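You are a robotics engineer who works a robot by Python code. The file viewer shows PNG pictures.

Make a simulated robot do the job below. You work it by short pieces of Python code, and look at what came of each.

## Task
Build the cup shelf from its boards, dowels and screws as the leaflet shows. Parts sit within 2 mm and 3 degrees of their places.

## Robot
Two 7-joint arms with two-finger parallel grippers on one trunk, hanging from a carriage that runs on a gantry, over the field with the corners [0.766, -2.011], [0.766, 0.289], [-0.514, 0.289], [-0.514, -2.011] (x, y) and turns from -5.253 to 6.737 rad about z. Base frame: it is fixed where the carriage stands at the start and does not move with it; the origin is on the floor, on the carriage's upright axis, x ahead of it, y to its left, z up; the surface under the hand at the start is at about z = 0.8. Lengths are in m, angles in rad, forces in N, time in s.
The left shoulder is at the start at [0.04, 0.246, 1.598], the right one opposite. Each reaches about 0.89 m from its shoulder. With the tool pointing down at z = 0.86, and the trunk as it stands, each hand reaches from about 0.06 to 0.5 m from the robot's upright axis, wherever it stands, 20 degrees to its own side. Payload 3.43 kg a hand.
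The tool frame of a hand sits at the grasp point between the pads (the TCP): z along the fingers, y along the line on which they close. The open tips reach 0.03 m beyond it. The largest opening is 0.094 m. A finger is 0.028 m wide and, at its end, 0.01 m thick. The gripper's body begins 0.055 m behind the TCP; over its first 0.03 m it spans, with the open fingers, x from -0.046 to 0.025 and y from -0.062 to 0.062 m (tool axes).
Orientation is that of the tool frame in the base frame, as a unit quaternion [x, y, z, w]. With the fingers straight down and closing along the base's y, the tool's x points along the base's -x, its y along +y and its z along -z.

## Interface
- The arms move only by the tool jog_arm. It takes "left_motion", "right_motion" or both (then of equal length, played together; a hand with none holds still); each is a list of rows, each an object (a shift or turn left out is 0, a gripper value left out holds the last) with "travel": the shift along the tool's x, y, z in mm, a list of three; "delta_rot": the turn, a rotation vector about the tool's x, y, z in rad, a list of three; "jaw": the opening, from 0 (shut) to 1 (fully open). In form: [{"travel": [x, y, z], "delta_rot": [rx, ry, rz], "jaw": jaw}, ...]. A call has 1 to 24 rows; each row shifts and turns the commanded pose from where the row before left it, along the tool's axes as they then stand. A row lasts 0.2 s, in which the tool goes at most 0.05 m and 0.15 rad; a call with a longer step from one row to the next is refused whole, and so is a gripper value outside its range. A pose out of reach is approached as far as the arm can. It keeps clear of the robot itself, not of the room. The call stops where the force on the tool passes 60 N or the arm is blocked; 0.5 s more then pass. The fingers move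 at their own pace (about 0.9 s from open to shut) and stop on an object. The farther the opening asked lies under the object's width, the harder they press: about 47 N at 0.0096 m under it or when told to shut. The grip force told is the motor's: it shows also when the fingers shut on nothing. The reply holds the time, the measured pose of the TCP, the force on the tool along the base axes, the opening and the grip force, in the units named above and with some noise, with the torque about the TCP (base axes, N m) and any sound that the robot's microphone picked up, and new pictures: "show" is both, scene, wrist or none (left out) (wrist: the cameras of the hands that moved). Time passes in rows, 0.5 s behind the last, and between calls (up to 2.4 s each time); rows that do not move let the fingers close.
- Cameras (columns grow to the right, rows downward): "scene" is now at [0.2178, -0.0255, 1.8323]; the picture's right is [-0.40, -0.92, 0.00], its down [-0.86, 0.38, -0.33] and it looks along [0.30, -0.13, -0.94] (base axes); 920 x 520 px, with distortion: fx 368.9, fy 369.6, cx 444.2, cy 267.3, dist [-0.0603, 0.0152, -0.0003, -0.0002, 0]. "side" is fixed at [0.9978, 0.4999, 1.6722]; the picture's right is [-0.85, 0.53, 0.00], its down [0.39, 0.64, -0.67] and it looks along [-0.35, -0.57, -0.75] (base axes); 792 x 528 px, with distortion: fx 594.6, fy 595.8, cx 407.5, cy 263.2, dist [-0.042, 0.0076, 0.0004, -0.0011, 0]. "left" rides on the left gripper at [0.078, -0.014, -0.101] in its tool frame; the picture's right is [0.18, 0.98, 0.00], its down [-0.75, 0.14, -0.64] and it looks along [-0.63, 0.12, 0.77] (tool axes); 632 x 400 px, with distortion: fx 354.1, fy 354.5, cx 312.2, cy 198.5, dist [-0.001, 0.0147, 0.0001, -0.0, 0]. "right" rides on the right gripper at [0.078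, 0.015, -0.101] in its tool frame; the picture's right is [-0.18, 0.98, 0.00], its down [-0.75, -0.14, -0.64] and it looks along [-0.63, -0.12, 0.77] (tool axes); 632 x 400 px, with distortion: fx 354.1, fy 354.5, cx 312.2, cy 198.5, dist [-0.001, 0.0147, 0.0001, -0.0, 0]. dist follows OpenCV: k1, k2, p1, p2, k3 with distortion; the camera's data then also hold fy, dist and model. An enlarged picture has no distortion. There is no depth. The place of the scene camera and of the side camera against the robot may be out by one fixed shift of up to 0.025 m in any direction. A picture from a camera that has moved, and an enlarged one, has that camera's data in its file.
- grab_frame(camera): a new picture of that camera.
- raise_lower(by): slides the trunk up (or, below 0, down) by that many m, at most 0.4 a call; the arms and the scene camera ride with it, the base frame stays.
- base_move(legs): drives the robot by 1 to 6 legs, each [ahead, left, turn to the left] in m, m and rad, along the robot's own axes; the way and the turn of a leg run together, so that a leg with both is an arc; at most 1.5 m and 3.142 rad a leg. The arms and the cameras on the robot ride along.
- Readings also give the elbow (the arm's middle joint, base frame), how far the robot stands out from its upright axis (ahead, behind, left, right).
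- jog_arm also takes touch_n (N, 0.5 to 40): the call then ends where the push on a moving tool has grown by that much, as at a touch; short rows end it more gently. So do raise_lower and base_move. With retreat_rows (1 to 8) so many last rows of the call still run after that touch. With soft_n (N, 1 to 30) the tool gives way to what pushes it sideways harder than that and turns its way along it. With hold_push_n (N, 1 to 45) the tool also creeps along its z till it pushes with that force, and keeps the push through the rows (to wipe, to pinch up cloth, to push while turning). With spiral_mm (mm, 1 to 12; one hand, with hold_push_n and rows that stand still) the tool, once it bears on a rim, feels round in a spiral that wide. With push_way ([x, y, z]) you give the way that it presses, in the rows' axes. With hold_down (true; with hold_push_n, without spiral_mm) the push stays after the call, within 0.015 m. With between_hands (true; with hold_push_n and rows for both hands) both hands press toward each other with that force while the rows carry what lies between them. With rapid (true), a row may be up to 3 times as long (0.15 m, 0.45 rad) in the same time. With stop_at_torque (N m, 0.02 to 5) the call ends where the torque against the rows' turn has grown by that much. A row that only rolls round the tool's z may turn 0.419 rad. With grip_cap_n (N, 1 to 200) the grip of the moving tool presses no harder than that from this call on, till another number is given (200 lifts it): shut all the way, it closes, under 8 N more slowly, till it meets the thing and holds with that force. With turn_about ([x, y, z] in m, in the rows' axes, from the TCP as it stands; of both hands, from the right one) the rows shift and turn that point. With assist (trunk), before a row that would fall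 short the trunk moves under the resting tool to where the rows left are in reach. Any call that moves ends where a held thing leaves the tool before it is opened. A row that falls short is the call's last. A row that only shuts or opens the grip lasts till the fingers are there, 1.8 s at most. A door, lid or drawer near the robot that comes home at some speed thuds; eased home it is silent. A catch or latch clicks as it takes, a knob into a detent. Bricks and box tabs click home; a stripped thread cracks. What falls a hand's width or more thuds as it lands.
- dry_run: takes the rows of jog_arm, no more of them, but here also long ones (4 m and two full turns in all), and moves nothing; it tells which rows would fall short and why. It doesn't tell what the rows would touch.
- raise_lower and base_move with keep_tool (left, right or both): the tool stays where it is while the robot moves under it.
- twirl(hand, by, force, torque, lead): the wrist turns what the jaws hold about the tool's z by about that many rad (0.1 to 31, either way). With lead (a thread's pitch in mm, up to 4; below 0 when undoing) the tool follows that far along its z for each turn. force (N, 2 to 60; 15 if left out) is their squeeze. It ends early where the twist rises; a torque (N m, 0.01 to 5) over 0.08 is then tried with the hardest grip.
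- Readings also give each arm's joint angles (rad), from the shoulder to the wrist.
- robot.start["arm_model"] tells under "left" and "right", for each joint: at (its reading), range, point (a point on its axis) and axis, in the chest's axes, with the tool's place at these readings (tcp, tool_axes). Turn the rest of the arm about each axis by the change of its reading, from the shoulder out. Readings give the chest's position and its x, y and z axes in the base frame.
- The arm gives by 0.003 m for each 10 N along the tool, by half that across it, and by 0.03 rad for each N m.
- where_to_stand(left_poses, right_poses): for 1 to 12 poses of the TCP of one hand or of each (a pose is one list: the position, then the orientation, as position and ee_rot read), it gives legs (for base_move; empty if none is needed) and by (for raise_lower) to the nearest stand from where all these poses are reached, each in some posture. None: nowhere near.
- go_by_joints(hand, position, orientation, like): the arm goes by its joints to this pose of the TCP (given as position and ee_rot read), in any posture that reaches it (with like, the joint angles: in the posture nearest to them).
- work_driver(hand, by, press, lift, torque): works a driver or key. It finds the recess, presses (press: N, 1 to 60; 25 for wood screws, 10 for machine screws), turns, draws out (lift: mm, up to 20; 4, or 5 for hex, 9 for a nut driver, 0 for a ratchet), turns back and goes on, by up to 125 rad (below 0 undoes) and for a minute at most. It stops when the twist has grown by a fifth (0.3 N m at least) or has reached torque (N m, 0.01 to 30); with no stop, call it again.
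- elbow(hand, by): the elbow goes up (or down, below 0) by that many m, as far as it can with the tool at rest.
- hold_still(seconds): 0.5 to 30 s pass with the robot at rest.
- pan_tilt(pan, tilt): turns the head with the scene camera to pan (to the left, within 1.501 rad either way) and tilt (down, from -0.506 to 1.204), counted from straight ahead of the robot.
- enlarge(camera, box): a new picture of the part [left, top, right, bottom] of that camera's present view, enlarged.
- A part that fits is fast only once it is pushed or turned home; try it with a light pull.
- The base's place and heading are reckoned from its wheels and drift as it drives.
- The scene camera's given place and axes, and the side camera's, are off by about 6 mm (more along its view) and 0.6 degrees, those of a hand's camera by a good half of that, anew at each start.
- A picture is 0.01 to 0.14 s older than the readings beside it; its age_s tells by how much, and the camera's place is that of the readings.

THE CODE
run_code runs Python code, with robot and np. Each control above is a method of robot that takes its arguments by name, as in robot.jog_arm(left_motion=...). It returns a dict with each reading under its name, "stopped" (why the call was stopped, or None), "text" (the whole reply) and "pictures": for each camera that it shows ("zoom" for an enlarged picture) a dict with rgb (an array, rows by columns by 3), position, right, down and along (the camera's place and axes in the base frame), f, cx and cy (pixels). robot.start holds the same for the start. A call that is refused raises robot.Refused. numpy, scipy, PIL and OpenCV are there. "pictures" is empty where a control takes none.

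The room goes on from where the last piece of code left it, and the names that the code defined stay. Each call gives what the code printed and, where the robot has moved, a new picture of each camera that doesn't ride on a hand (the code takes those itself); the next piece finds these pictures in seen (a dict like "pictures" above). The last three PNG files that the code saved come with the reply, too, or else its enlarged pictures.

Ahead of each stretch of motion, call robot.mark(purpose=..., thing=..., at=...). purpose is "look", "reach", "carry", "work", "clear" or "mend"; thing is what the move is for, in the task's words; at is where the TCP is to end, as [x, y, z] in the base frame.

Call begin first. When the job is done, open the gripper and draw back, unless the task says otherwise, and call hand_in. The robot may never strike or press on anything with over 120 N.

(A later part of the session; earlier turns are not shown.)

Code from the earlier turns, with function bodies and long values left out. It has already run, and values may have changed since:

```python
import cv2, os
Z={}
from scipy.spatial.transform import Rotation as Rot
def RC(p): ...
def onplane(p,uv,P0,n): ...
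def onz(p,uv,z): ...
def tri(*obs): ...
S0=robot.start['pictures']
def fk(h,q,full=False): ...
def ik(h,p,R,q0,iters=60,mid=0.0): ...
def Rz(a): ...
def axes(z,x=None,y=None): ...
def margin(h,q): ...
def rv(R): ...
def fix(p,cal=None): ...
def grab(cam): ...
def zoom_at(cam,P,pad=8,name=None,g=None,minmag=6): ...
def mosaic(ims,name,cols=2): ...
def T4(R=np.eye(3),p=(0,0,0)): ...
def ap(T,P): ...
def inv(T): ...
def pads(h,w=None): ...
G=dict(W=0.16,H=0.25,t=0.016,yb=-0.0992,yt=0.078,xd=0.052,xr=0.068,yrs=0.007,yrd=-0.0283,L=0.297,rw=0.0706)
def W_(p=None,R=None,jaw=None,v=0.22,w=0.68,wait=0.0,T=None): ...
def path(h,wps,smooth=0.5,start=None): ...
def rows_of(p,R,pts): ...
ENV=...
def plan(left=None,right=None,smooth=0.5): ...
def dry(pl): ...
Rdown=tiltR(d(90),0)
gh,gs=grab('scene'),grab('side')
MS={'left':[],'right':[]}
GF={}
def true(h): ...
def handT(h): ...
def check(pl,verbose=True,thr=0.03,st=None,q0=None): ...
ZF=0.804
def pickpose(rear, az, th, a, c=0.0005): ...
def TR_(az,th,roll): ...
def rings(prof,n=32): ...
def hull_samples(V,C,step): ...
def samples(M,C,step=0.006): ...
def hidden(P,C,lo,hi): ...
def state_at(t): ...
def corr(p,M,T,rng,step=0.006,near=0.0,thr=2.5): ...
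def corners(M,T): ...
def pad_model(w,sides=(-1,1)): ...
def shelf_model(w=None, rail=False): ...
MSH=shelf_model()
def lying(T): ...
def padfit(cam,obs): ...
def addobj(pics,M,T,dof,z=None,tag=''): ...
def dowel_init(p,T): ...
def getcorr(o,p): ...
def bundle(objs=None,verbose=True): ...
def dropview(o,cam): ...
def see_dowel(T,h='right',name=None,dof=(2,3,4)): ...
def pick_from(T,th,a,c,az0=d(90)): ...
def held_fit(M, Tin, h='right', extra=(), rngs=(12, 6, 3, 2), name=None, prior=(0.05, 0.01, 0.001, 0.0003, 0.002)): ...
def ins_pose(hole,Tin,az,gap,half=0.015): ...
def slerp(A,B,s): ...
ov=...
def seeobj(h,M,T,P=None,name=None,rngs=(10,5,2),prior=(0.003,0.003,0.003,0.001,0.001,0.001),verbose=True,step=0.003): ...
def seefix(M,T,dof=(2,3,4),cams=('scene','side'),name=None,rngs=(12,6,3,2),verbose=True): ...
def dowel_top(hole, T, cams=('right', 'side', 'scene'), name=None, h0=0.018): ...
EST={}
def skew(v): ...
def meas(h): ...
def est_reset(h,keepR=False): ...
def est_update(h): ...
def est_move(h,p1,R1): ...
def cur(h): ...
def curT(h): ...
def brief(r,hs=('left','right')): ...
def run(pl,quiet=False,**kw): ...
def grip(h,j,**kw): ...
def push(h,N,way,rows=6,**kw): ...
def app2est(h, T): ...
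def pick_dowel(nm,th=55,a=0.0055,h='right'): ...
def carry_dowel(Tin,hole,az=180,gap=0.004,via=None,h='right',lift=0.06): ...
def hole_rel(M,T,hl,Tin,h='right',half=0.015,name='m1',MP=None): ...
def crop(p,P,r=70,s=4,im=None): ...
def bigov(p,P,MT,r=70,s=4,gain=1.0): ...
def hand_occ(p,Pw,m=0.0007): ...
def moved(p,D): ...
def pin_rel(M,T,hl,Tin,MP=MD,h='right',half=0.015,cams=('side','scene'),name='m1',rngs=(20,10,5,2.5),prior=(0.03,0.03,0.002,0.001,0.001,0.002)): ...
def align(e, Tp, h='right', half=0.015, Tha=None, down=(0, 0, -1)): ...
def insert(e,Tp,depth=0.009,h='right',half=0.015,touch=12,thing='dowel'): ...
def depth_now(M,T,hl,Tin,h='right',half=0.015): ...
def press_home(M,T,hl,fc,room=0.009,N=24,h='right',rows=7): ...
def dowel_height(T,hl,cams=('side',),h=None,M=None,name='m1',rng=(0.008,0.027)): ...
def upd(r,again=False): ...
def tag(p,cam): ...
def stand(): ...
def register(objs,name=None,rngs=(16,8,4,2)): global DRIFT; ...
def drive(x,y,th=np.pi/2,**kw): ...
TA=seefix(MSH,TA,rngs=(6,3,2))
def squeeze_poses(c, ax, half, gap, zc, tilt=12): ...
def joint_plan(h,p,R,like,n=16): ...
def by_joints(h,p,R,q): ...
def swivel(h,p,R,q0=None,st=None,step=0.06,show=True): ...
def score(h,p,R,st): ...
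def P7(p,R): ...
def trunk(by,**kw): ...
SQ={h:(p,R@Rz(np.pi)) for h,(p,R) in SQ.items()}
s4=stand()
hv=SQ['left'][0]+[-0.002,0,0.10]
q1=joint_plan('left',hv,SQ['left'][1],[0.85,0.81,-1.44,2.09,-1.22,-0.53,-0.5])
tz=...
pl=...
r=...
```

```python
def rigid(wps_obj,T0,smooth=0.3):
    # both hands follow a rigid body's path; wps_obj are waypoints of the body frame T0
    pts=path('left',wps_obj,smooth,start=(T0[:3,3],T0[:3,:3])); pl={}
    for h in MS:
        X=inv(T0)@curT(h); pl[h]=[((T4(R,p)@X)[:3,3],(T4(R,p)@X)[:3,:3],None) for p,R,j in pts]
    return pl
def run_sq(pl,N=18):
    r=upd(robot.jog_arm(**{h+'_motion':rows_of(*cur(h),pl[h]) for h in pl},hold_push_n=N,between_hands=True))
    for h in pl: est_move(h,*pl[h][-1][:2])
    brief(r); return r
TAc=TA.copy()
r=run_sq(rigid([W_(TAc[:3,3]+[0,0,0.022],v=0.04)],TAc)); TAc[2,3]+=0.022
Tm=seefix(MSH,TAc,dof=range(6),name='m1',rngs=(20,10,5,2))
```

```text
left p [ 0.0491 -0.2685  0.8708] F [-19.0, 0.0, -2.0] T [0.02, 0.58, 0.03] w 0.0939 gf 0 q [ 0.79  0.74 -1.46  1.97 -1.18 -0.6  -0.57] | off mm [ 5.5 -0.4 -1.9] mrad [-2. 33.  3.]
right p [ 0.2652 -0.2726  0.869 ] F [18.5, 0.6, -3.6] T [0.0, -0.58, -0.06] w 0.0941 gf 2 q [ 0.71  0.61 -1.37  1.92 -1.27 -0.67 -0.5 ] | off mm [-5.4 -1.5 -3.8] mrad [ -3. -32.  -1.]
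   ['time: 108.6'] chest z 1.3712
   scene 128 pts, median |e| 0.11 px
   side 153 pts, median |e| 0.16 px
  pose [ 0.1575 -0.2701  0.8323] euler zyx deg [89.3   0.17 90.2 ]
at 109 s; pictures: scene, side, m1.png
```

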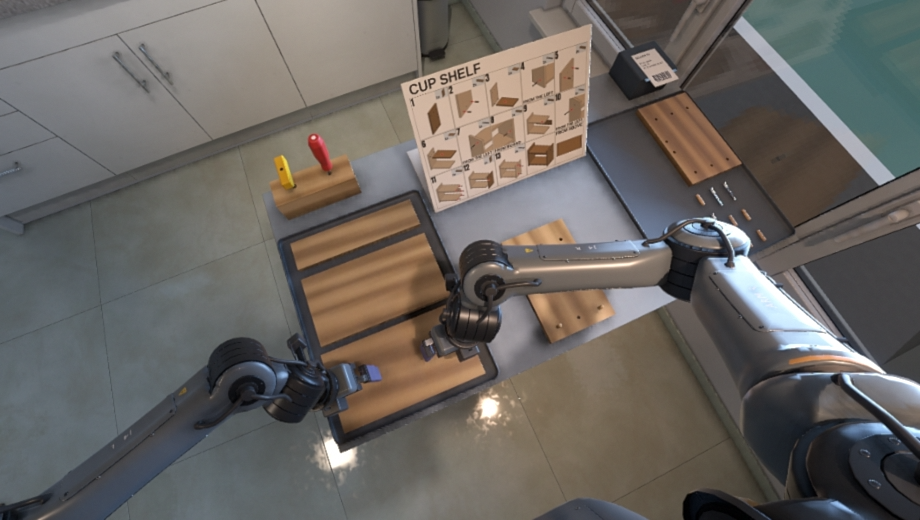

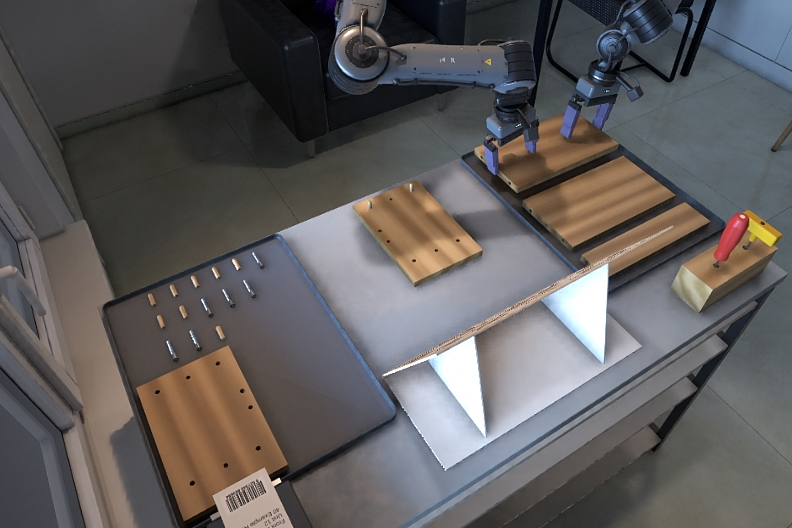

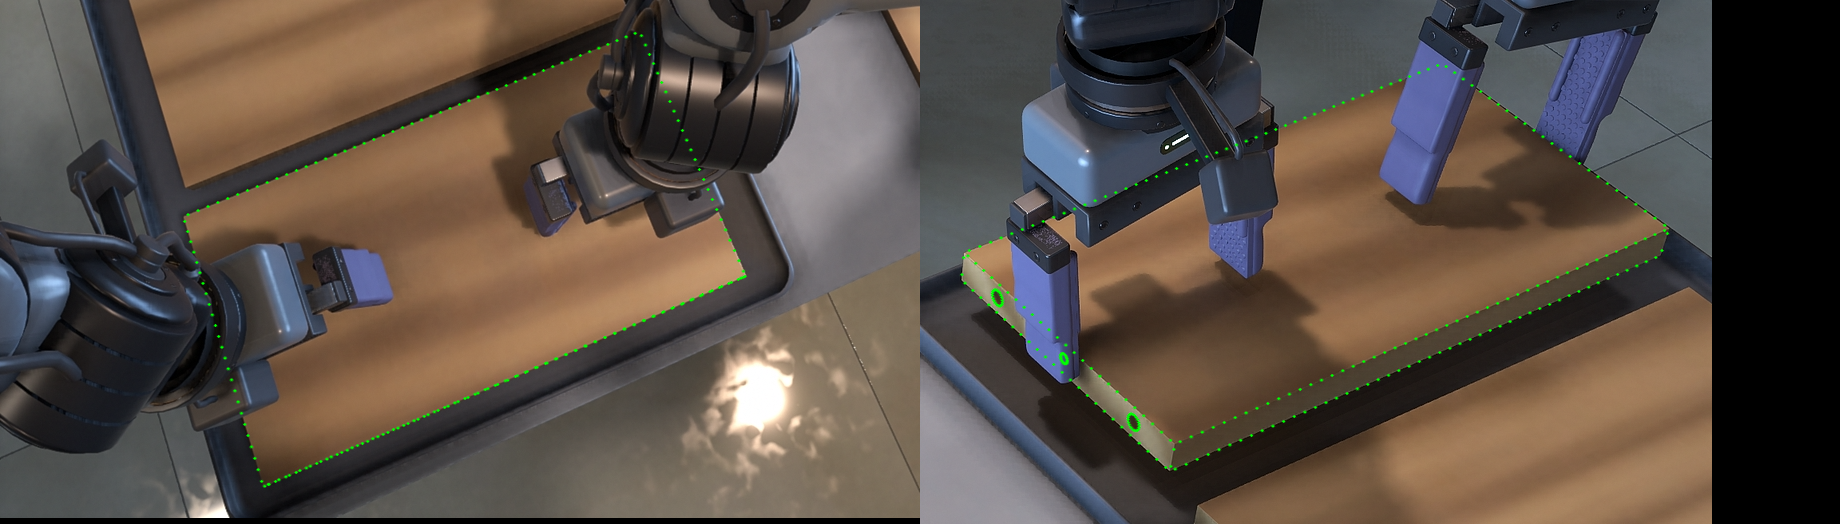

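```python
def rim_pose(T,y=None,shift_to=0.0425):
    a=np.arctan2(0.012,shift_to+G['L']/2+0.017); R=Rot.from_rotvec(a*np.cross([0,0,1],T[:3,2]*np.sign(T[0,2]))).as_matrix()@T[:3,:3]
    return T4(R,[shift_to,T[1,3] if y is None else y,ZF+G['L']/2*np.sin(a)+0.008])
Te=rim_pose(TA); print(Te)
pl=rigid([W_(Te[:3,3]*[1,1,0]+[0.004,0,0.836],Te[:3,:3],v=0.09),W_(Te[:3,3],v=0.02)],TAc); check(pl,thr=0.0); r=dry(pl)
if 'every row' in r['text']:
    run_sq(pl)
    Tm=seefix(MSH,Te,dof=range(6),name='m1',rngs=(20,10,5,2)); print(Tm[:3,3]-Te[:3,3])
```

```text
[[ 0.0121  0.0576  0.9983  0.0425]
 [ 0.9999 -0.0007 -0.0121 -0.2692]
 [ 0.      0.9983 -0.0576  0.8206]
 [ 0.      0.      0.      1.    ]]
left 12 rows, margin 0.34 (j5@0), short 0.000, q [ 0.69  1.05 -1.37  2.   -1.05 -0.49 -0.86] elbow [-0.35 -0.4   1.23]
right 12 rows, margin 0.23 (j5@3), short 0.000, q [ 0.66  0.36 -1.36  1.72 -1.18 -0.74 -0.56] elbow [ 0.51 -0.33  1.12]
  near: ['right fing-shA -7mm@11']
dry: every row is in reach
left p [-0.0462 -0.268   0.8649] F [-7.1, 0.6, 2.8] T [0.02, 0.44, 0.03] w 0.0938 gf 0 q [ 0.75  0.98 -1.43  2.   -1.09 -0.52 -0.77] | off mm [23.2  0.1 -0.8] mrad [-5. 14.  6.]
right p [ 0.1415 -0.2699  0.8607] F [18.3, -4.7, 27.4] T [-0.2, -1.97, -0.21] w 0.0940 gf 2 q [ 0.73  0.26 -1.41  1.67 -1.29 -0.75 -0.41] | off mm [-15.6   1.3   7.9] mrad [  0. -67.  -5.]
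   ['time: 111.5'] chest z 1.3713
   scene 116 pts, median |e| 0.07 px
   side 104 pts, median |e| 0.19 px
  pose [ 0.0485 -0.2679  0.8205] euler zyx deg [89.48  0.03 93.02]
[ 0.006   0.0013 -0.0001]
at 111 s; pictures: scene, side, m1.png
```

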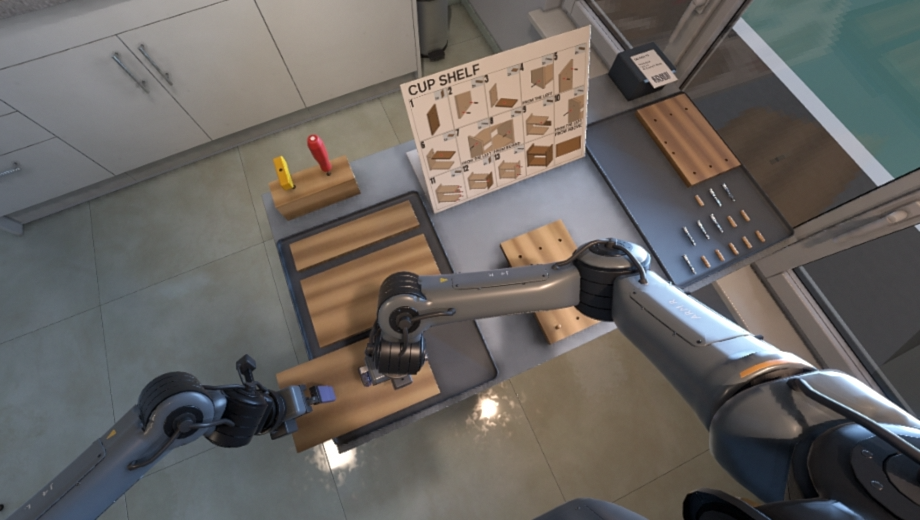

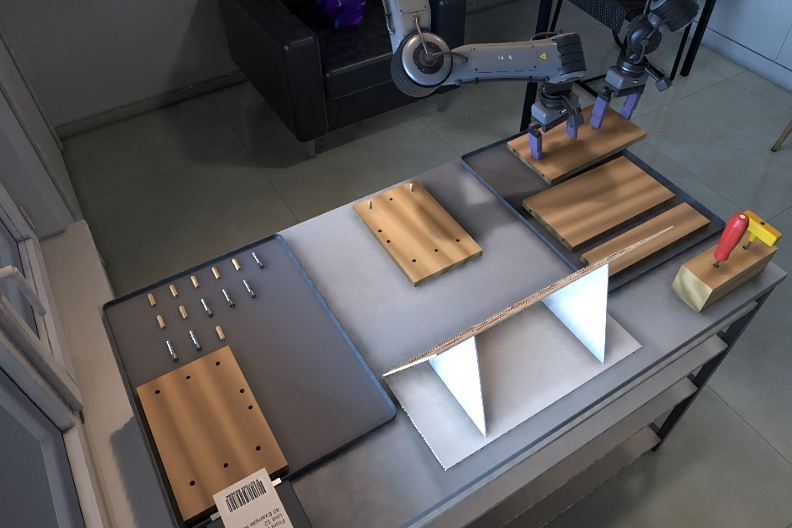

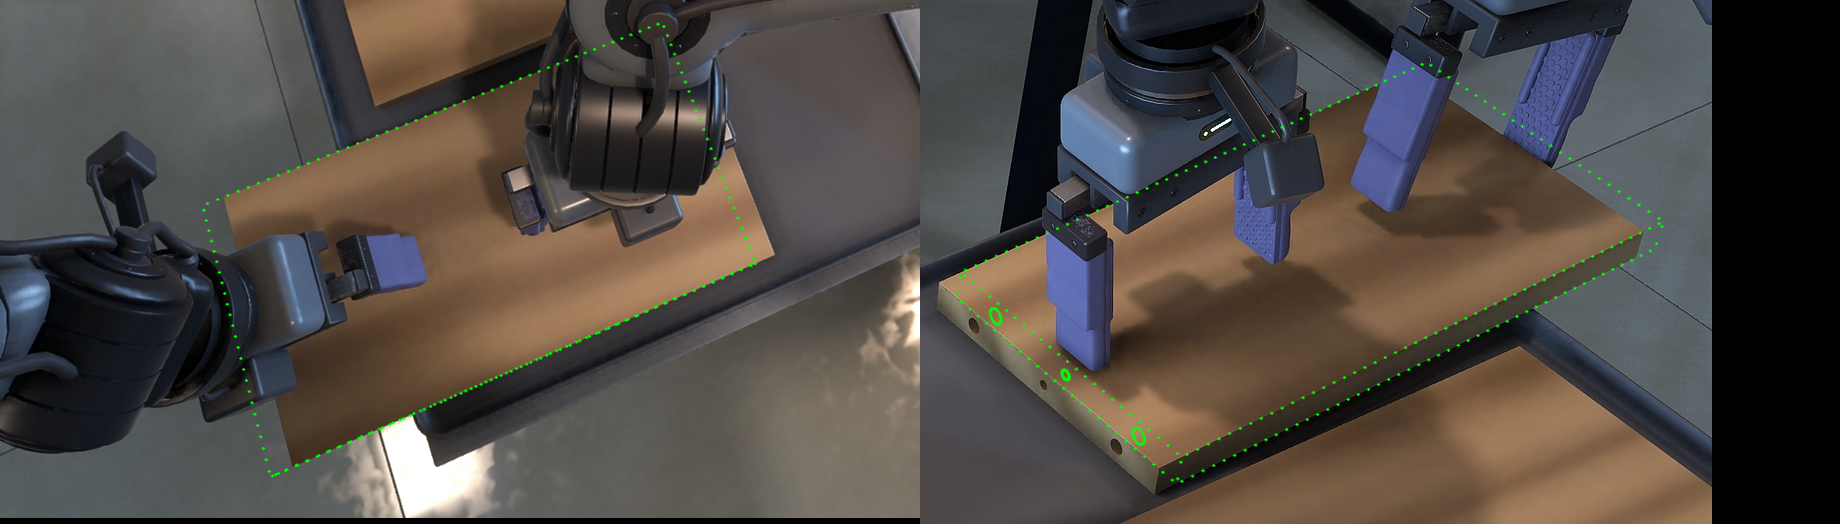

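```python
for h in MS:
    R=EST[h]['R']; est_reset(h); EST[h]['R']=R; EST[h]['P'][3:,3:]=np.eye(3)*0.003**2
pL,pR=cur('left')[0],cur('right')[0]
robot.mark(purpose='clear',thing='bottom shelf board',at=[float(v) for v in pL+[-0.04,0,0.02]])
pl=plan(left=[W_(pL+[-0.008,0,0],v=0.02),W_(pL+[-0.03,0,0.012],v=0.06)],right=[W_(pR+[0.005,0,0.012],v=0.03),W_(pR+[0.02,0,0.05],v=0.08)],smooth=0.2)
run(pl)
Tm[0,3]+=0.011
TA=seefix(MSH,Tm,dof=range(6),name='m1',rngs=(20,10,5,2))
print(ap(TA,[[0,0,-G['L']/2],[0,0,G['L']/2]]))
```

```text
left p [-0.0726 -0.2681  0.8765] F [-1.3, 0.8, -0.6] T [-0.03, 0.01, 0.0] w 0.0938 gf 0 q [ 0.76  1.07 -1.41  2.04 -1.07 -0.47 -0.82] | off mm [2.2 0.1 0.5] mrad [-4.  1.  1.]
right p [ 0.1529 -0.2723  0.9027] F [0.8, 0.0, -0.2] T [0.02, 0.0, 0.0] w 0.0935 gf 0 q [ 0.86  0.35 -1.48  1.85 -1.27 -0.64 -0.28] | off mm [-5.  -3.3  1. ] mrad [ 1. -1. -3.]
   ['time: 113.1'] chest z 1.3694
   scene 143 pts, median |e| 0.08 px
   side 215 pts, median |e| 0.15 px
  pose [ 0.0567 -0.2677  0.8201] euler zyx deg [89.45  0.04 93.12]
[[-0.0916 -0.2662  0.8282]
 [ 0.205  -0.2691  0.812 ]]
at 113 s; pictures: scene, side, m1.png
```

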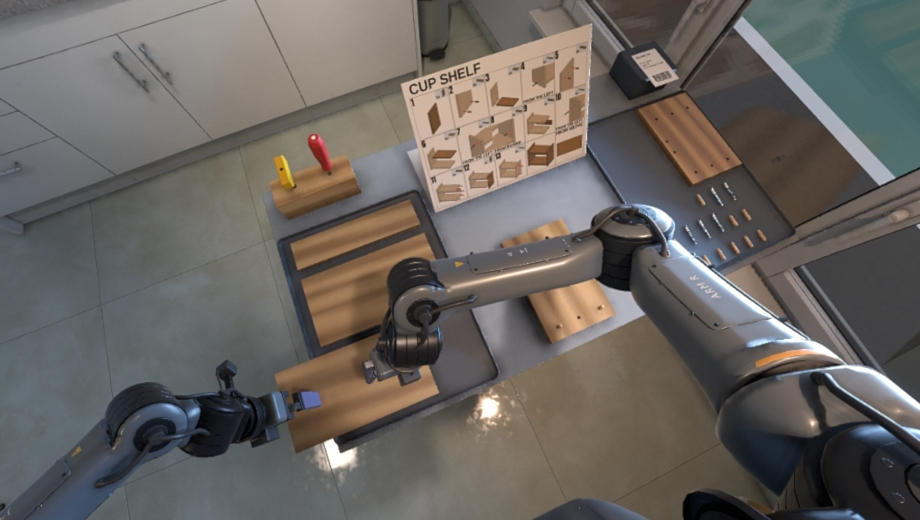

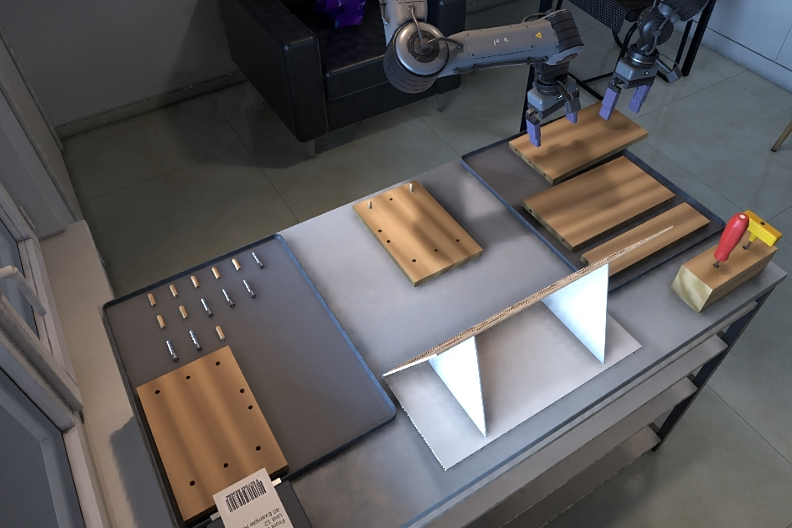

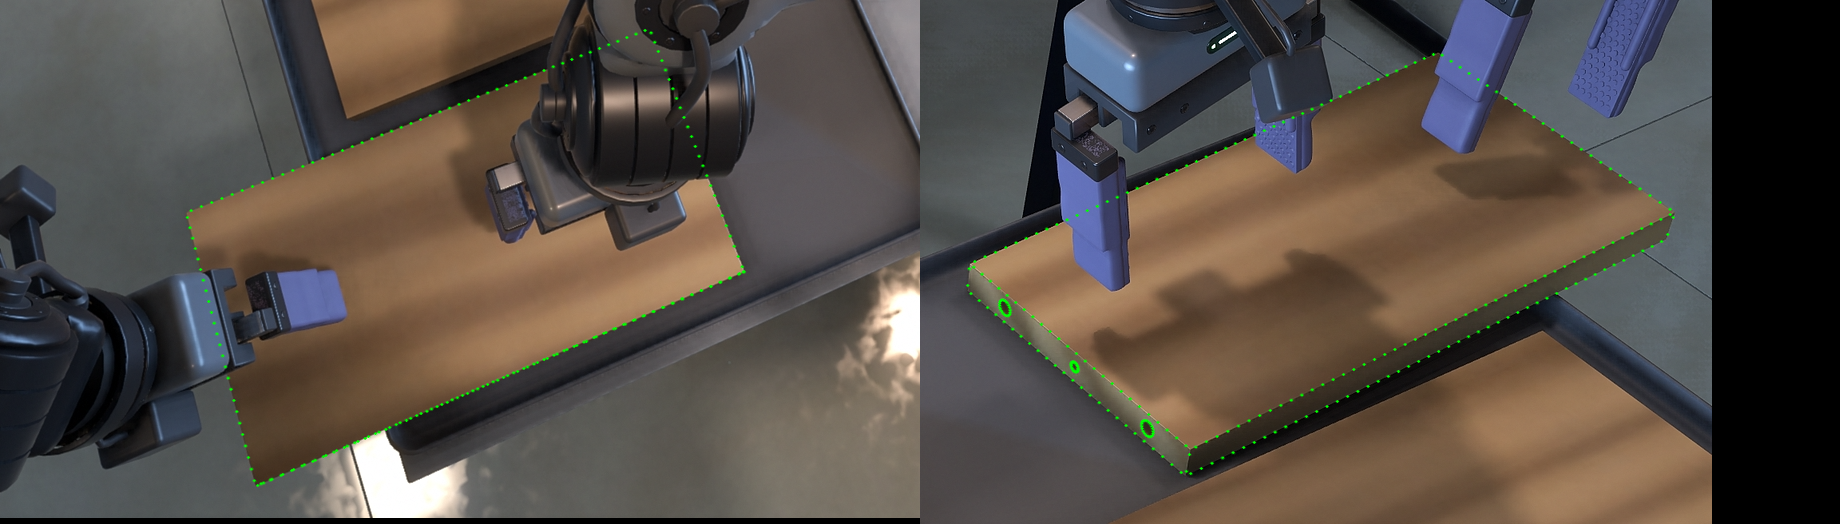

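```python
ENV['shA']=(TA,*MSH['boxes'][0])
def end_grasp(T,depth):
    u=T[:3,2]*np.sign(T[0,2]); w=T[:3,0]*np.sign(T[1,0]); return T[:3,3]+u*(-G['L']/2+depth),axes(u,x=w)
pgL,RgL=end_grasp(TA,0.034); p0,R0=cur('left')
RwR=axes((-1,0,0),x=(0,0,1)); pR,RR=cur('right')
pl=plan(left=[W_([-0.088,pgL[1],0.855],slerp(R0,RgL,0.45)),W_(pgL-0.02*RgL[:,2],RgL),W_(pgL,jaw=0.5,v=0.04)],right=[W_([0.28,-0.30,0.96],slerp(RR,RwR,0.5)),W_([0.41,-0.33,0.95],RwR,jaw=0.6)],smooth=0.4)
check(pl,thr=0.025); r=dry(pl)
if 'every row' in r['text']:
    robot.mark(purpose='reach',thing='bottom shelf board',at=[float(v) for v in pgL])
    run(pl); TA2=seefix(MSH,TA,dof=range(6),rngs=(8,4,2))
    mosaic([GF['left'],zoom_at('side',pads('left'),25)],'m1')
```

```text
left 17 rows, margin 0.44 (j5@0), short 0.000, q [ 0.43  0.86 -1.41  1.11 -0.46  1.26 -1.46] elbow [-0.3  -0.42  1.15]
right 17 rows, margin 0.23 (j4@7), short 0.000, q [ 0.44  1.27 -1.55  1.75 -0.02  1.09 -2.7 ] elbow [ 0.74 -0.48  1.25]
  near: ['left fing-rimL1 8mm@14', 'left fing-trayL 9mm@14', 'left fing-table 9mm@14', 'left fing-shA 15mm@13', 'left body-shA 21mm@14']
dry: every row is in reach
left p [-0.0579 -0.2676  0.8262] F [0.3, 0.7, -0.6] T [0.01, -0.03, 0.01] w 0.0472 gf 0 q [ 0.44  0.86 -1.42  1.11 -0.45  1.26 -1.45] | off mm [-0.3 -1.1 -0.1] mrad [-4. -0. -2.]
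right p [ 0.4095 -0.3288  0.9516] F [-0.3, -0.4, -0.1] T [0.0, -0.01, 0.0] w 0.0564 gf 0 q [ 0.52  1.27 -1.66  1.75  0.04  1.09 -2.66] | off mm [-0.5  1.2  1.6] mrad [-1. -5.  1.]
   ['time: 116.9'] chest z 1.3693
   scene 181 pts, median |e| 0.08 px
   side 232 pts, median |e| 0.15 px
  pose [ 0.0566 -0.2678  0.8199] euler zyx deg [89.46 -0.   93.11]
at 117 s; pictures: scene, side, m1.png
```

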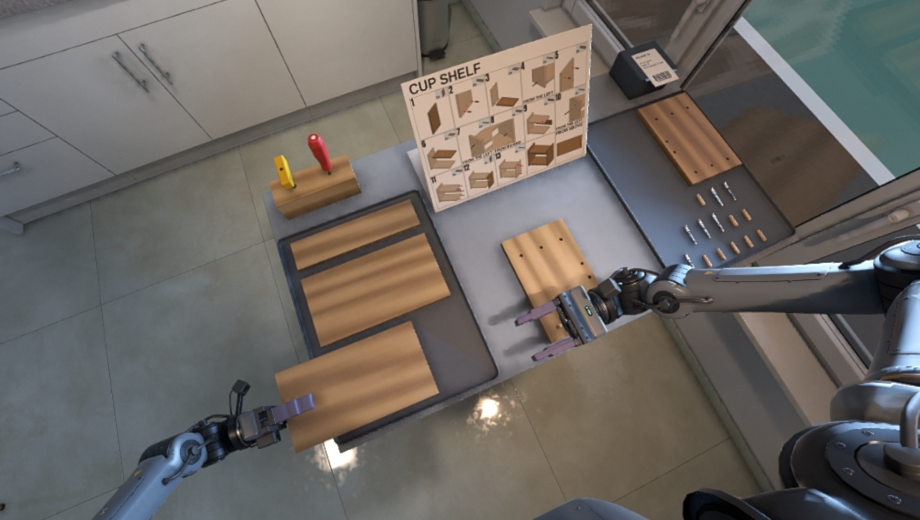

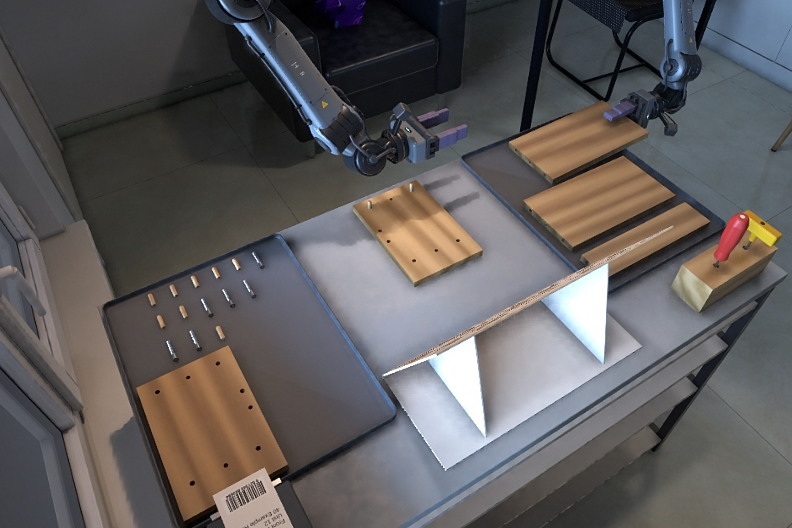

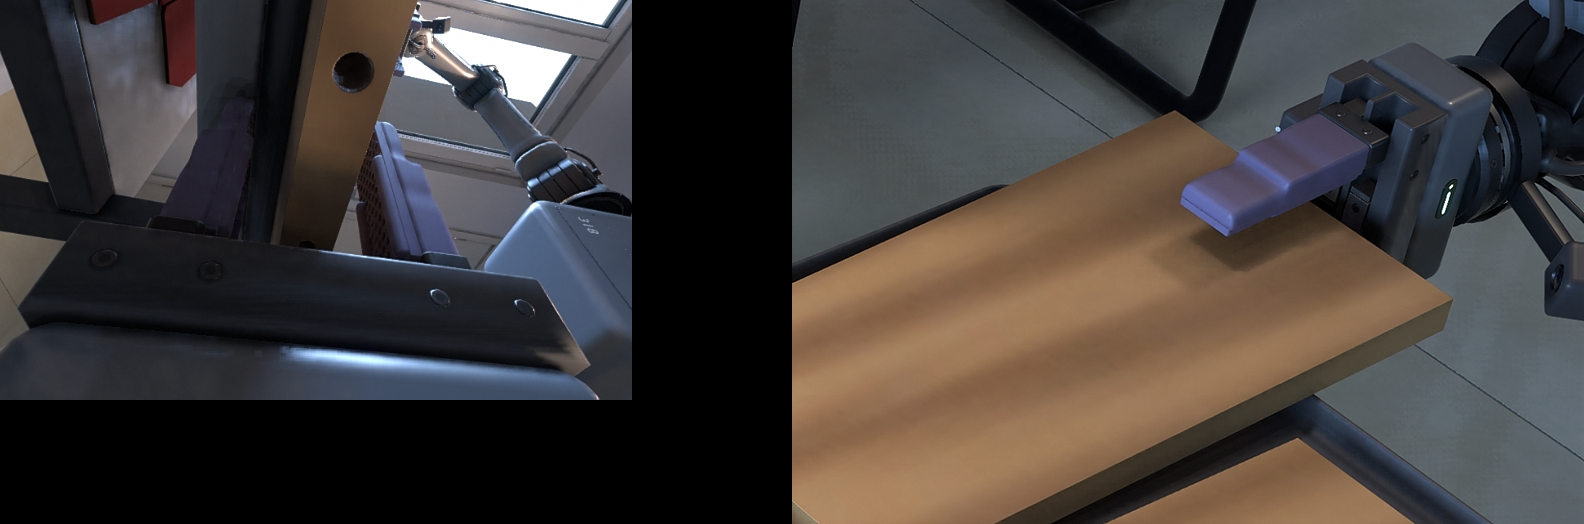

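```python
grip('left',0); TA=TA2
INH=inv(curT('left'))@TA; print(INH)
a,b=[fix(p) for p in tz]
pts={'Ttop':((407,280),(612,182)),'Thole':((486,380),(508,325)),'Dtop':((591,99),(491,144)),'Dhole':((688,308),(333,429)),'blk1':((783,198),(330,524)),'blk2':((835,334),(131,426)),'blk3':((335,355),(705,329))}
TP={}
for k,(u1,u2) in pts.items(): TP[k]=tri((a,u1),(b,u2)); print(k,TP[k])
z=TP['Ttop'][0][2]; print(onz(a,[(365,217),(408,201),(452,356),(412,372)],z))
s1=zoom_at('side',[TP['Thole'][0],TP['Ttop'][0]],3); s2=zoom_at('scene',[TP['Thole'][0],TP['Ttop'][0]],3)
mosaic([bigov(s1,[TP['Thole'][0]+[0,0,0.01]],[],r=70,s=4,gain=1.4),bigov(s1,[TP['Dhole'][0]+[0,0,0.01]],[],r=70,s=4,gain=1.4),bigov(Z['s_screw'] if False else zoom_at('side',[[1.02,-0.178,0.809]],5),[[1.02,-0.178,0.809]],[],r=70,s=4,gain=1.8)],'m1',3)
print([1000*np.linalg.norm(np.array(P)-s1['position'])/s1['f'] for P in (TP['Thole'][0],TP['Dhole'][0],[1.02,-0.178,0.809])])
```

```text
left p [-0.0579 -0.2678  0.8258] F [-0.8, 0.0, 0.5] T [0.06, -0.03, 0.02] w 0.0202 gf 47 q [ 0.44  0.86 -1.42  1.11 -0.45  1.26 -1.45] | off mm [-0.2 -0.7 -0.5] mrad [-2. -1. -1.]
   ['time: 118.0'] chest z 1.3693
[[ 1.     -0.0031  0.0013  0.0008]
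 [ 0.0031  1.      0.      0.    ]
 [-0.0013 -0.      1.      0.1146]
 [ 0.      0.      0.      1.    ]]
Ttop (array([0.0719, 0.1979, 0.9358]), np.float64(0.00022931310195496962))
Thole (array([0.0741, 0.1946, 0.8697]), np.float64(0.0005058493757103276))
Dtop (array([0.1634, 0.1945, 0.9955]), np.float64(2.6565348736990244e-05))
Dhole (array([0.1586, 0.1945, 0.8695]), np.float64(0.00038739781426607437))
blk1 (array([0.2082, 0.2229, 0.8819]), np.float64(0.003953507268763742))
blk2 (array([0.2097, 0.1597, 0.8683]), np.float64(5.697319897524461e-05))
blk3 (array([0.0217, 0.2295, 0.8698]), np.float64(0.00020528700323089674))
[[0.0648 0.2307 0.9358]
 [0.0814 0.2312 0.9358]
 [0.0788 0.1596 0.9358]
 [0.0636 0.1589 0.9358]]
[np.float64(0.37315403106369316), np.float64(0.3554686966177107), np.float64(0.3227920316479684)]
at 118 s; pictures: scene, side, m1.png
```

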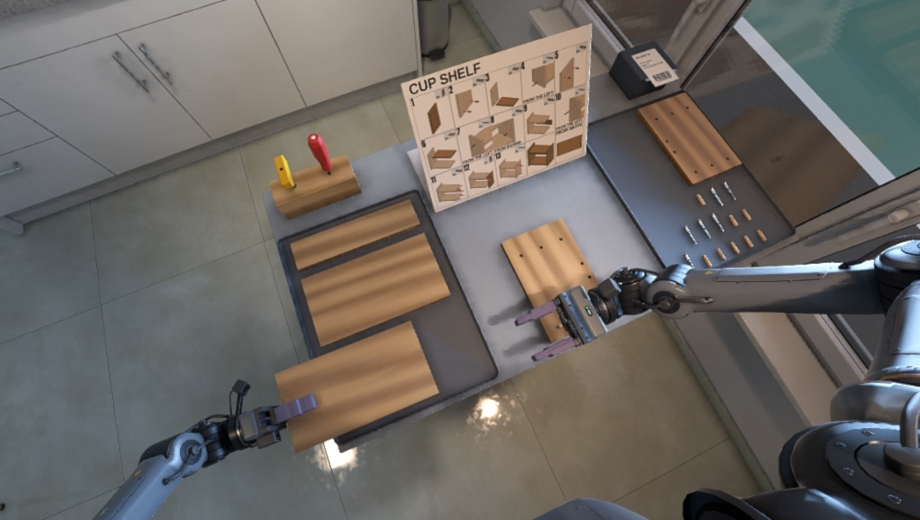

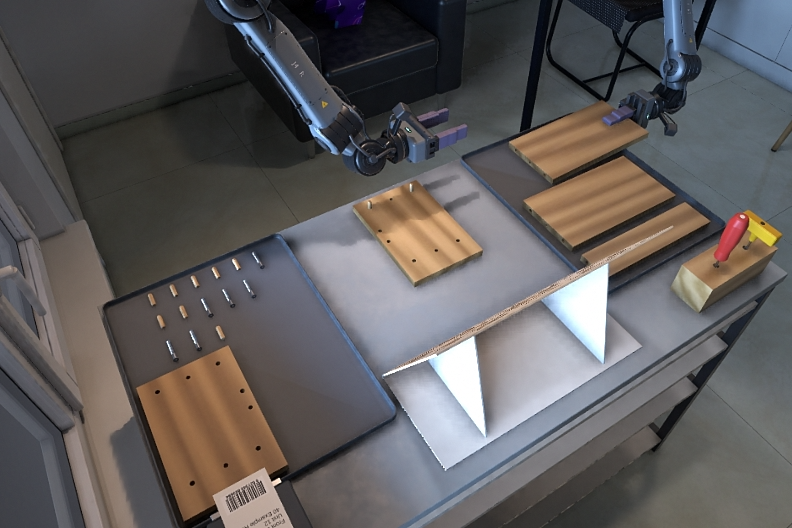

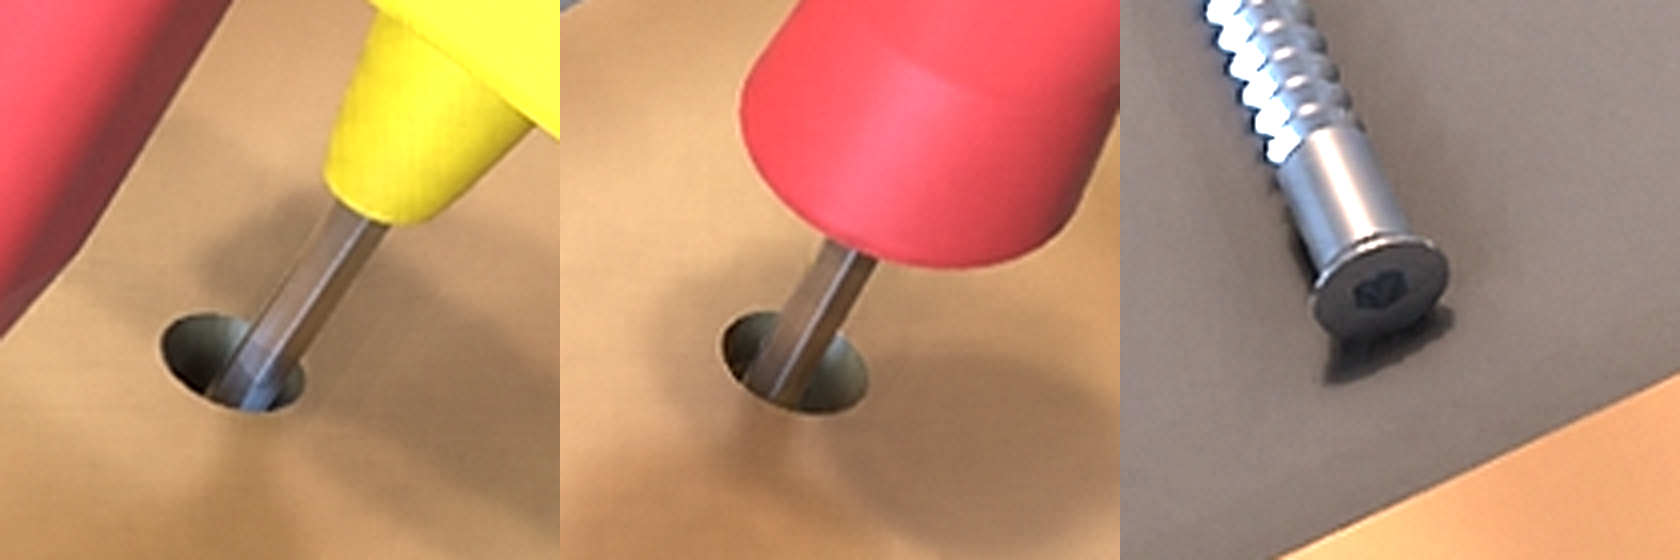

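```python
SEEDS=[np.array(q,float) for q in ([0.2,0.1,-0.2,1.3,0,-1.4,0],[0.45,0.8,-1.4,1.2,-0.3,1.0,0],[0.8,0.8,-1.5,1.9,-1.0,-0.55,0],[-0.3,0.6,-0.4,1.5,0.2,0.2,0],[0.9,0.2,-0.3,1.2,0,-1.9,0],[1.2,1.3,-1.6,1.5,-1.2,-0.4,0])]
def score(h,p,R,st,q7=None):
    Rb=Rz(st[2]); c=np.array([st[0],st[1],st[3]]); pl_,Rl=Rb.T@(np.array(p)-c),Rb.T@R; best=(-1,None); seen_=[]
    for s in SEEDS:
        s=s.copy(); cands=np.linspace(-2.8,2.8,9); errs=[]
        for a in cands: s[6]=a; errs.append(np.linalg.norm(rv(Rl@fk(h,s)[1].T)))
        s[6]=cands[int(np.argmin(errs))]; q,ep,er=ik(h,pl_,Rl,s,iters=25)
        if ep>1e-3 or er>0.01:
            if -ep*10-er>best[0] : best=(-ep*10-er,q)
            continue
        if any(np.abs(q-a).max()<0.2 for a in seen_): continue
        o=swivel(h,p,R,q,st,step=0.2,show=False); seen_+=o
        for a in o:
            sc=min(margin(h,a).min(),a[1]+0.2)
            if sc>best[0]: best=(sc,a)
        if best[0]>0.4: break
    return best
def table(ps_,sts,showq=()):
    for st in sts:
        s4=[st[0],st[1],np.pi/2,st[2]] if len(st)==3 else st; r=[score(h,p,R,s4) for h,p,R in ps_]; print(st,np.round([a[0] for a in r],2))
        for i in showq: print('       ',i,np.round(r[i][1],2))
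Lx=lambda x: axes((1,0,0),x=x); Rx_=lambda x: axes((-1,0,0),x=x); UP=(0,0,1);DN=(0,0,-1);FW=(0,1,0)
xs,ys=0.544,-0.327
ps_=[('left',[xs,ys,1.11],axes(DN,x=(1,0,0))),('right',[0.72,ys,0.92],Rx_(UP)),('left',[xs-0.04,ys,0.96],Lx(UP)),('right',[xs+0.04,ys,0.96],Rx_(UP)),('left',[xs-0.04,ys+0.05,1.09],Lx(FW)),('right',[xs+0.04,ys+0.05,1.09],Rx_(FW)),('left',[xs-0.04,-0.2,0.96],Lx(DN)),('right',[xs+0.04,-0.2,0.96],Rx_(DN))]
table(ps_,[[0.5,-0.573,1.52],[0.5,-0.65,1.5],[0.54,-0.65,1.5],[0.54,-0.7,1.48],[0.45,-0.65,1.5]],showq=(0,))
print('driver')
for (xl,yl) in ((0.50,-0.15),(0.45,-0.25),(0.5,-0.3)):
    print(xl,yl)
    ps_=[('right',[xl+0.04,yl,0.99],Rx_(DN)),('left',[0.072,0.197,0.93],Rdown),('left',[0.072,0.197,1.02],Rdown),('left',[xl,yl,1.28],Rdown),('left',[xl,yl,1.22],Rdown),('left',[xl-0.04,yl,0.99],Lx(DN))]
    table(ps_,[[0.4,-0.4,1.45],[0.4,-0.4,1.6],[0.4,-0.55,1.55],[0.5,-0.6,1.55],[0.55,-0.7,1.55],[0.55,-0.5,1.6]])
```

```text
[0.5, -0.573, 1.52] [0.14 0.62 0.54 0.55 0.83 0.81 0.59 0.73]
        0 [ 1.43 -0.06 -1.95  1.96 -1.28 -0.27 -1.13]
[0.5, -0.65, 1.5] [0.18 0.58 0.66 0.66 0.91 0.92 0.46 0.6 ]
        0 [ 1.57 -0.02 -1.98  1.84 -1.18 -0.1  -1.31]
[0.54, -0.65, 1.5] [0.27 0.68 0.66 0.66 0.92 0.92 0.54 0.55]
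        0 [ 1.56  0.11 -1.97  1.93 -1.2  -0.15 -1.34]
[0.54, -0.7, 1.48] [0.29 0.65 0.72 0.72 0.96 0.97 0.42 0.43]
        0 [ 1.71  0.09 -2.06  1.84 -1.08  0.01 -1.42]
[0.45, -0.65, 1.5] [0.08 0.44 0.59 0.67 0.81 0.94 0.35 0.63]
        0 [ 1.44 -0.12 -1.84  1.66 -1.33 -0.15 -1.37]
driver
0.5 -0.15
[0.4, -0.4, 1.45] [ 0.85  0.49  0.38 -1.   -1.    0.84]
[0.4, -0.4, 1.6] [ 0.77 -0.37  0.41 -0.6  -0.22  0.5 ]
[0.4, -0.55, 1.55] [ 0.69 -1.   -0.86 -0.39 -0.28  0.41]
[0.5, -0.6, 1.55] [ 0.43 -1.   -1.   -0.11  0.03  0.43]
[0.55, -0.7, 1.55] [-0.56 -1.   -1.    0.23  0.25 -0.54]
[0.55, -0.5, 1.6] [ 0.41 -1.   -0.96 -0.48 -0.26  0.57]
0.45 -0.25
[0.4, -0.4, 1.45] [ 0.71  0.49  0.38 -1.   -1.    0.72]
[0.4, -0.4, 1.6] [ 0.85 -0.37  0.41 -0.71 -0.27  0.68]
[0.4, -0.55, 1.55] [ 0.86 -1.   -0.86 -0.94 -0.54  0.69]
[0.5, -0.6, 1.55] [ 0.62 -1.   -1.   -0.58 -0.45  0.78]
[0.55, -0.7, 1.55] [ 0.13 -1.   -1.    0.03  0.08  0.35]
[0.55, -0.5, 1.6] [ 0.49 -1.   -0.96 -0.55 -0.14  0.77]
0.5 -0.3
[0.4, -0.4, 1.45] [ 0.69  0.49  0.38 -1.   -1.    0.72]
[0.4, -0.4, 1.6] [ 0.88 -0.37  0.41 -0.71 -0.26  0.6 ]
[0.4, -0.55, 1.55] [ 0.92 -1.   -0.86 -0.92 -0.54  0.64]
[0.5, -0.6, 1.55] [ 0.78 -1.   -1.   -0.93 -0.57  0.78]
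[0.55, -0.7, 1.55] [ 0.51 -1.   -1.   -0.32 -0.21  0.68]
[0.55, -0.5, 1.6] [ 0.65 -1.   -0.96 -0.58 -0.13  0.82]
at 118 s; pictures: none, as the robot has not moved
```

```python
for zc in (1.62,1.55):
  for zz in (1.28,1.22):
    print('chest',zc,'tcp',zz)
    for dy in (0.4,0.48,0.56,0.62):
        print('  dy',dy,[(dx,round(float(score('left',[dx,dy,zz],Rdown,[0,0,np.pi/2,zc])[0]),2)) for dx in (-0.4,-0.25,-0.1,0.05)])
print('hold')
for zc in (1.62,1.55):
    for dy in (0.4,0.48,0.56):
        print('  ',zc,'dy',dy,[(dx,round(float(score('right',[dx+0.04,dy,1.06],Rx_(DN),[0,0,np.pi/2,zc])[0]),2)) for dx in (-0.25,-0.1,0.05)])
```

```text
chest 1.62 tcp 1.28
  dy 0.4 [(-0.4, 0.27), (-0.25, 0.25), (-0.1, -0.08), (0.05, -0.28)]
  dy 0.48 [(-0.4, 0.29), (-0.25, 0.36), (-0.1, 0.15), (0.05, 0.09)]
  dy 0.56 [(-0.4, 0.34), (-0.25, 0.37), (-0.1, 0.29), (0.05, 0.02)]
  dy 0.62 [(-0.4, 0.3), (-0.25, 0.35), (-0.1, 0.26), (0.05, -0.07)]
chest 1.62 tcp 1.22
  dy 0.4 [(-0.4, 0.35), (-0.25, 0.33), (-0.1, 0.05), (0.05, 0.05)]
  dy 0.48 [(-0.4, 0.4), (-0.25, 0.39), (-0.1, 0.21), (0.05, 0.16)]
  dy 0.56 [(-0.4, 0.4), (-0.25, 0.38), (-0.1, 0.34), (0.05, -0.04)]
  dy 0.62 [(-0.4, 0.36), (-0.25, 0.39), (-0.1, 0.23), (0.05, -0.13)]
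chest 1.55 tcp 1.28
  dy 0.4 [(-0.4, 0.16), (-0.25, 0.2), (-0.1, -0.21), (0.05, -0.41)]
  dy 0.48 [(-0.4, 0.2), (-0.25, 0.32), (-0.1, 0.12), (0.05, 0.03)]
  dy 0.56 [(-0.4, 0.27), (-0.25, 0.31), (-0.1, 0.26), (0.05, 0.04)]
  dy 0.62 [(-0.4, 0.26), (-0.25, 0.29), (-0.1, 0.28), (0.05, -0.02)]
chest 1.55 tcp 1.22
  dy 0.4 [(-0.4, 0.23), (-0.25, 0.24), (-0.1, -0.11), (0.05, -0.3)]
  dy 0.48 [(-0.4, 0.29), (-0.25, 0.33), (-0.1, 0.14), (0.05, 0.08)]
  dy 0.56 [(-0.4, 0.32), (-0.25, 0.37), (-0.1, 0.3), (0.05, 0.03)]
  dy 0.62 [(-0.4, 0.28), (-0.25, 0.35), (-0.1, 0.27), (0.05, -0.06)]
hold
   1.62 dy 0.4 [(-0.25, -0.15), (-0.1, 0.41), (0.05, 0.68)]
   1.62 dy 0.48 [(-0.25, -0.57), (-0.1, -0.19), (0.05, -0.11)]
   1.62 dy 0.56 [(-0.25, -1.0), (-0.1, -0.69), (0.05, -0.6)]
   1.55 dy 0.4 [(-0.25, 0.22), (-0.1, 0.61), (0.05, 0.89)]
   1.55 dy 0.48 [(-0.25, -0.08), (-0.1, 0.44), (0.05, 0.71)]
   1.55 dy 0.56 [(-0.25, -0.59), (-0.1, -0.22), (0.05, -0.13)]
at 118 s; pictures: none, as the robot has not moved
```

```python
g0=dict(S0['scene']); g0['cam']='scene'; g0['R0'],g0['C0']=RC(g0); g0=fix(g0)
gA=fix(gh); gB=grab('scene'); print(gA['position'],gB['position'])
mosaic([cv2.resize(g0['rgb'][0:160,380:620],None,fx=3.5,fy=3.5),cv2.resize(gA['rgb'][200:360,620:860],None,fx=3.5,fy=3.5),cv2.resize(gB['rgb'][140:300,680:920],None,fx=3.5,fy=3.5)],'m1')
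```

```text
[ 0.5317 -0.352   1.672 ] [ 0.2189 -0.3534  1.6032]
at 118 s; pictures: m1.png
```

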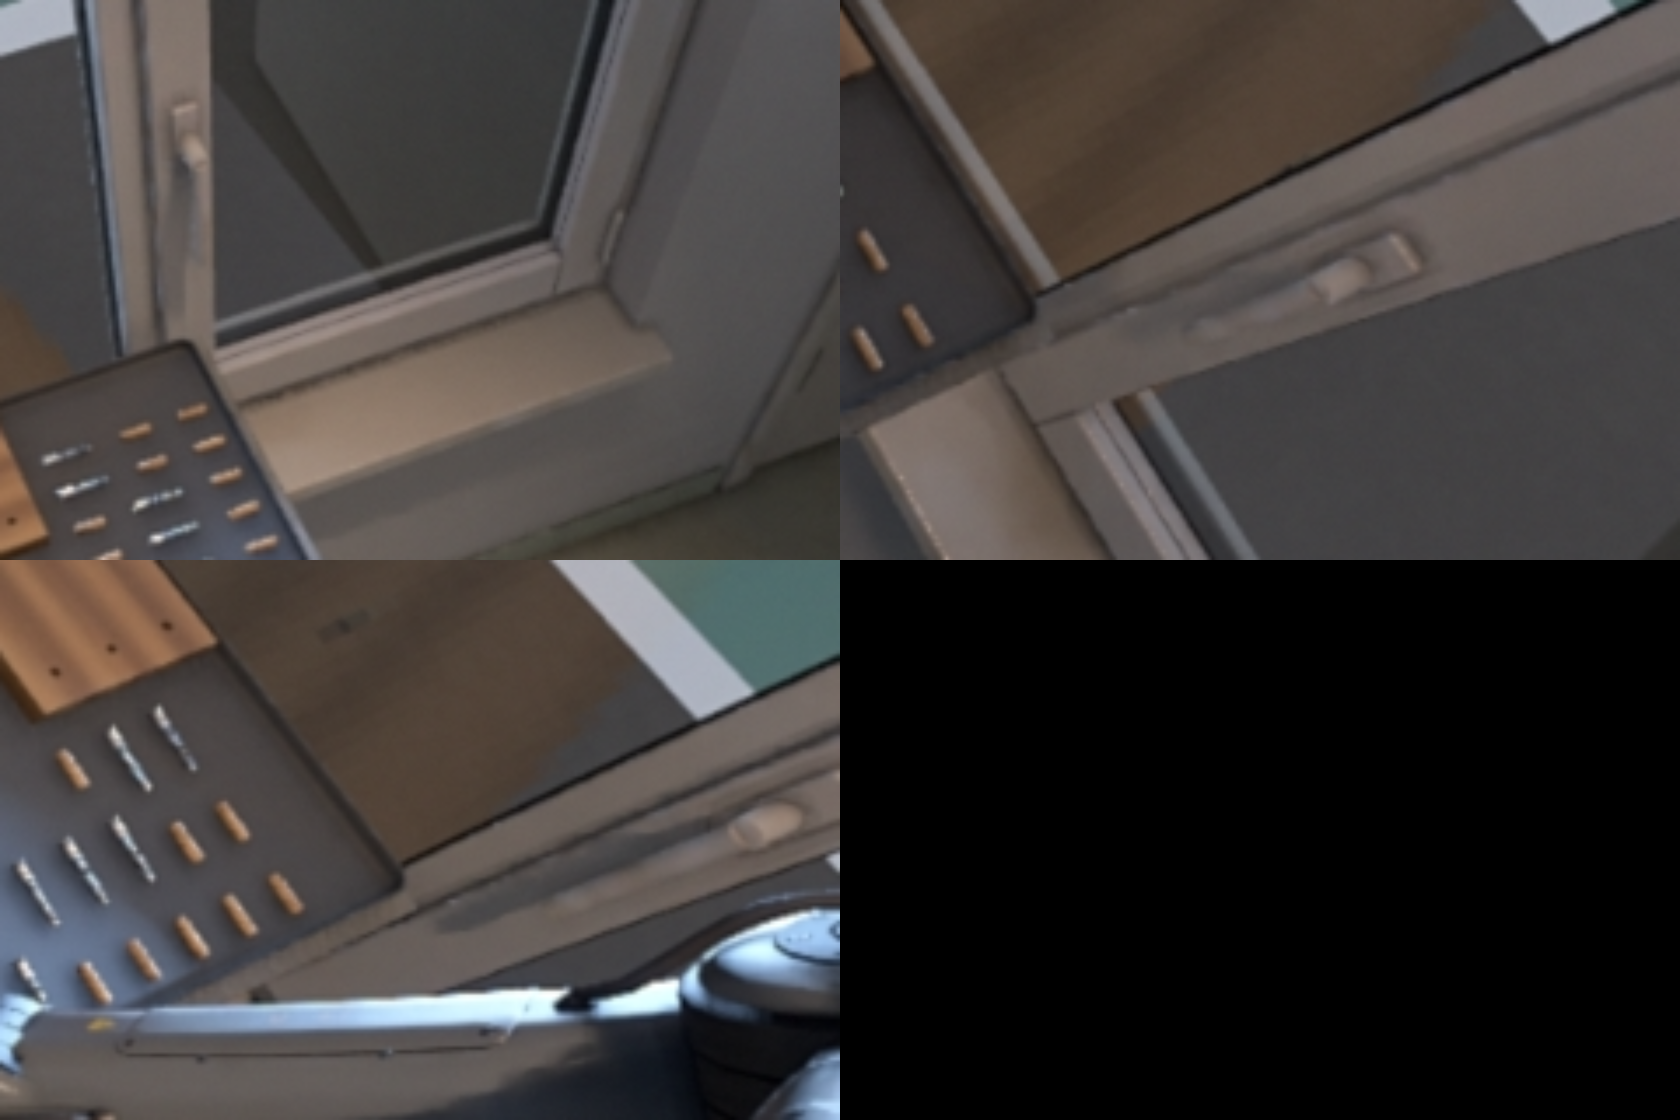

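```python
f0=lambda u,v:(g0,(380+u/3.5,v/3.5)); fA=lambda u,v:(gA,(620+(u-840)/3.5,200+v/3.5)); fB=lambda u,v:(gB,(680+u/3.5,140+(v-560)/3.5))
print('handle tip',tri(f0(197,163),fA(1325,290),fB(748,833)))
print('handle base top',tri(f0(184,103),fA(1408,252)))
print('sill corner',onplane(*f0(672,355),[0,0,0.6],[0,0,1]),tri(f0(215,372),fA(1042,425)))
```

```text
handle tip (array([ 1.2048, -0.4211,  0.9532]), np.float64(0.009142027113253614))
handle base top (array([ 1.2077, -0.4158,  1.0168]), np.float64(0.00541061990929453))
sill corner [ 1.0756 -0.9889  0.6   ] (array([ 1.1853, -0.4376,  0.6911]), np.float64(0.0030452663971080396))
at 118 s; pictures: none, as the robot has not moved
```

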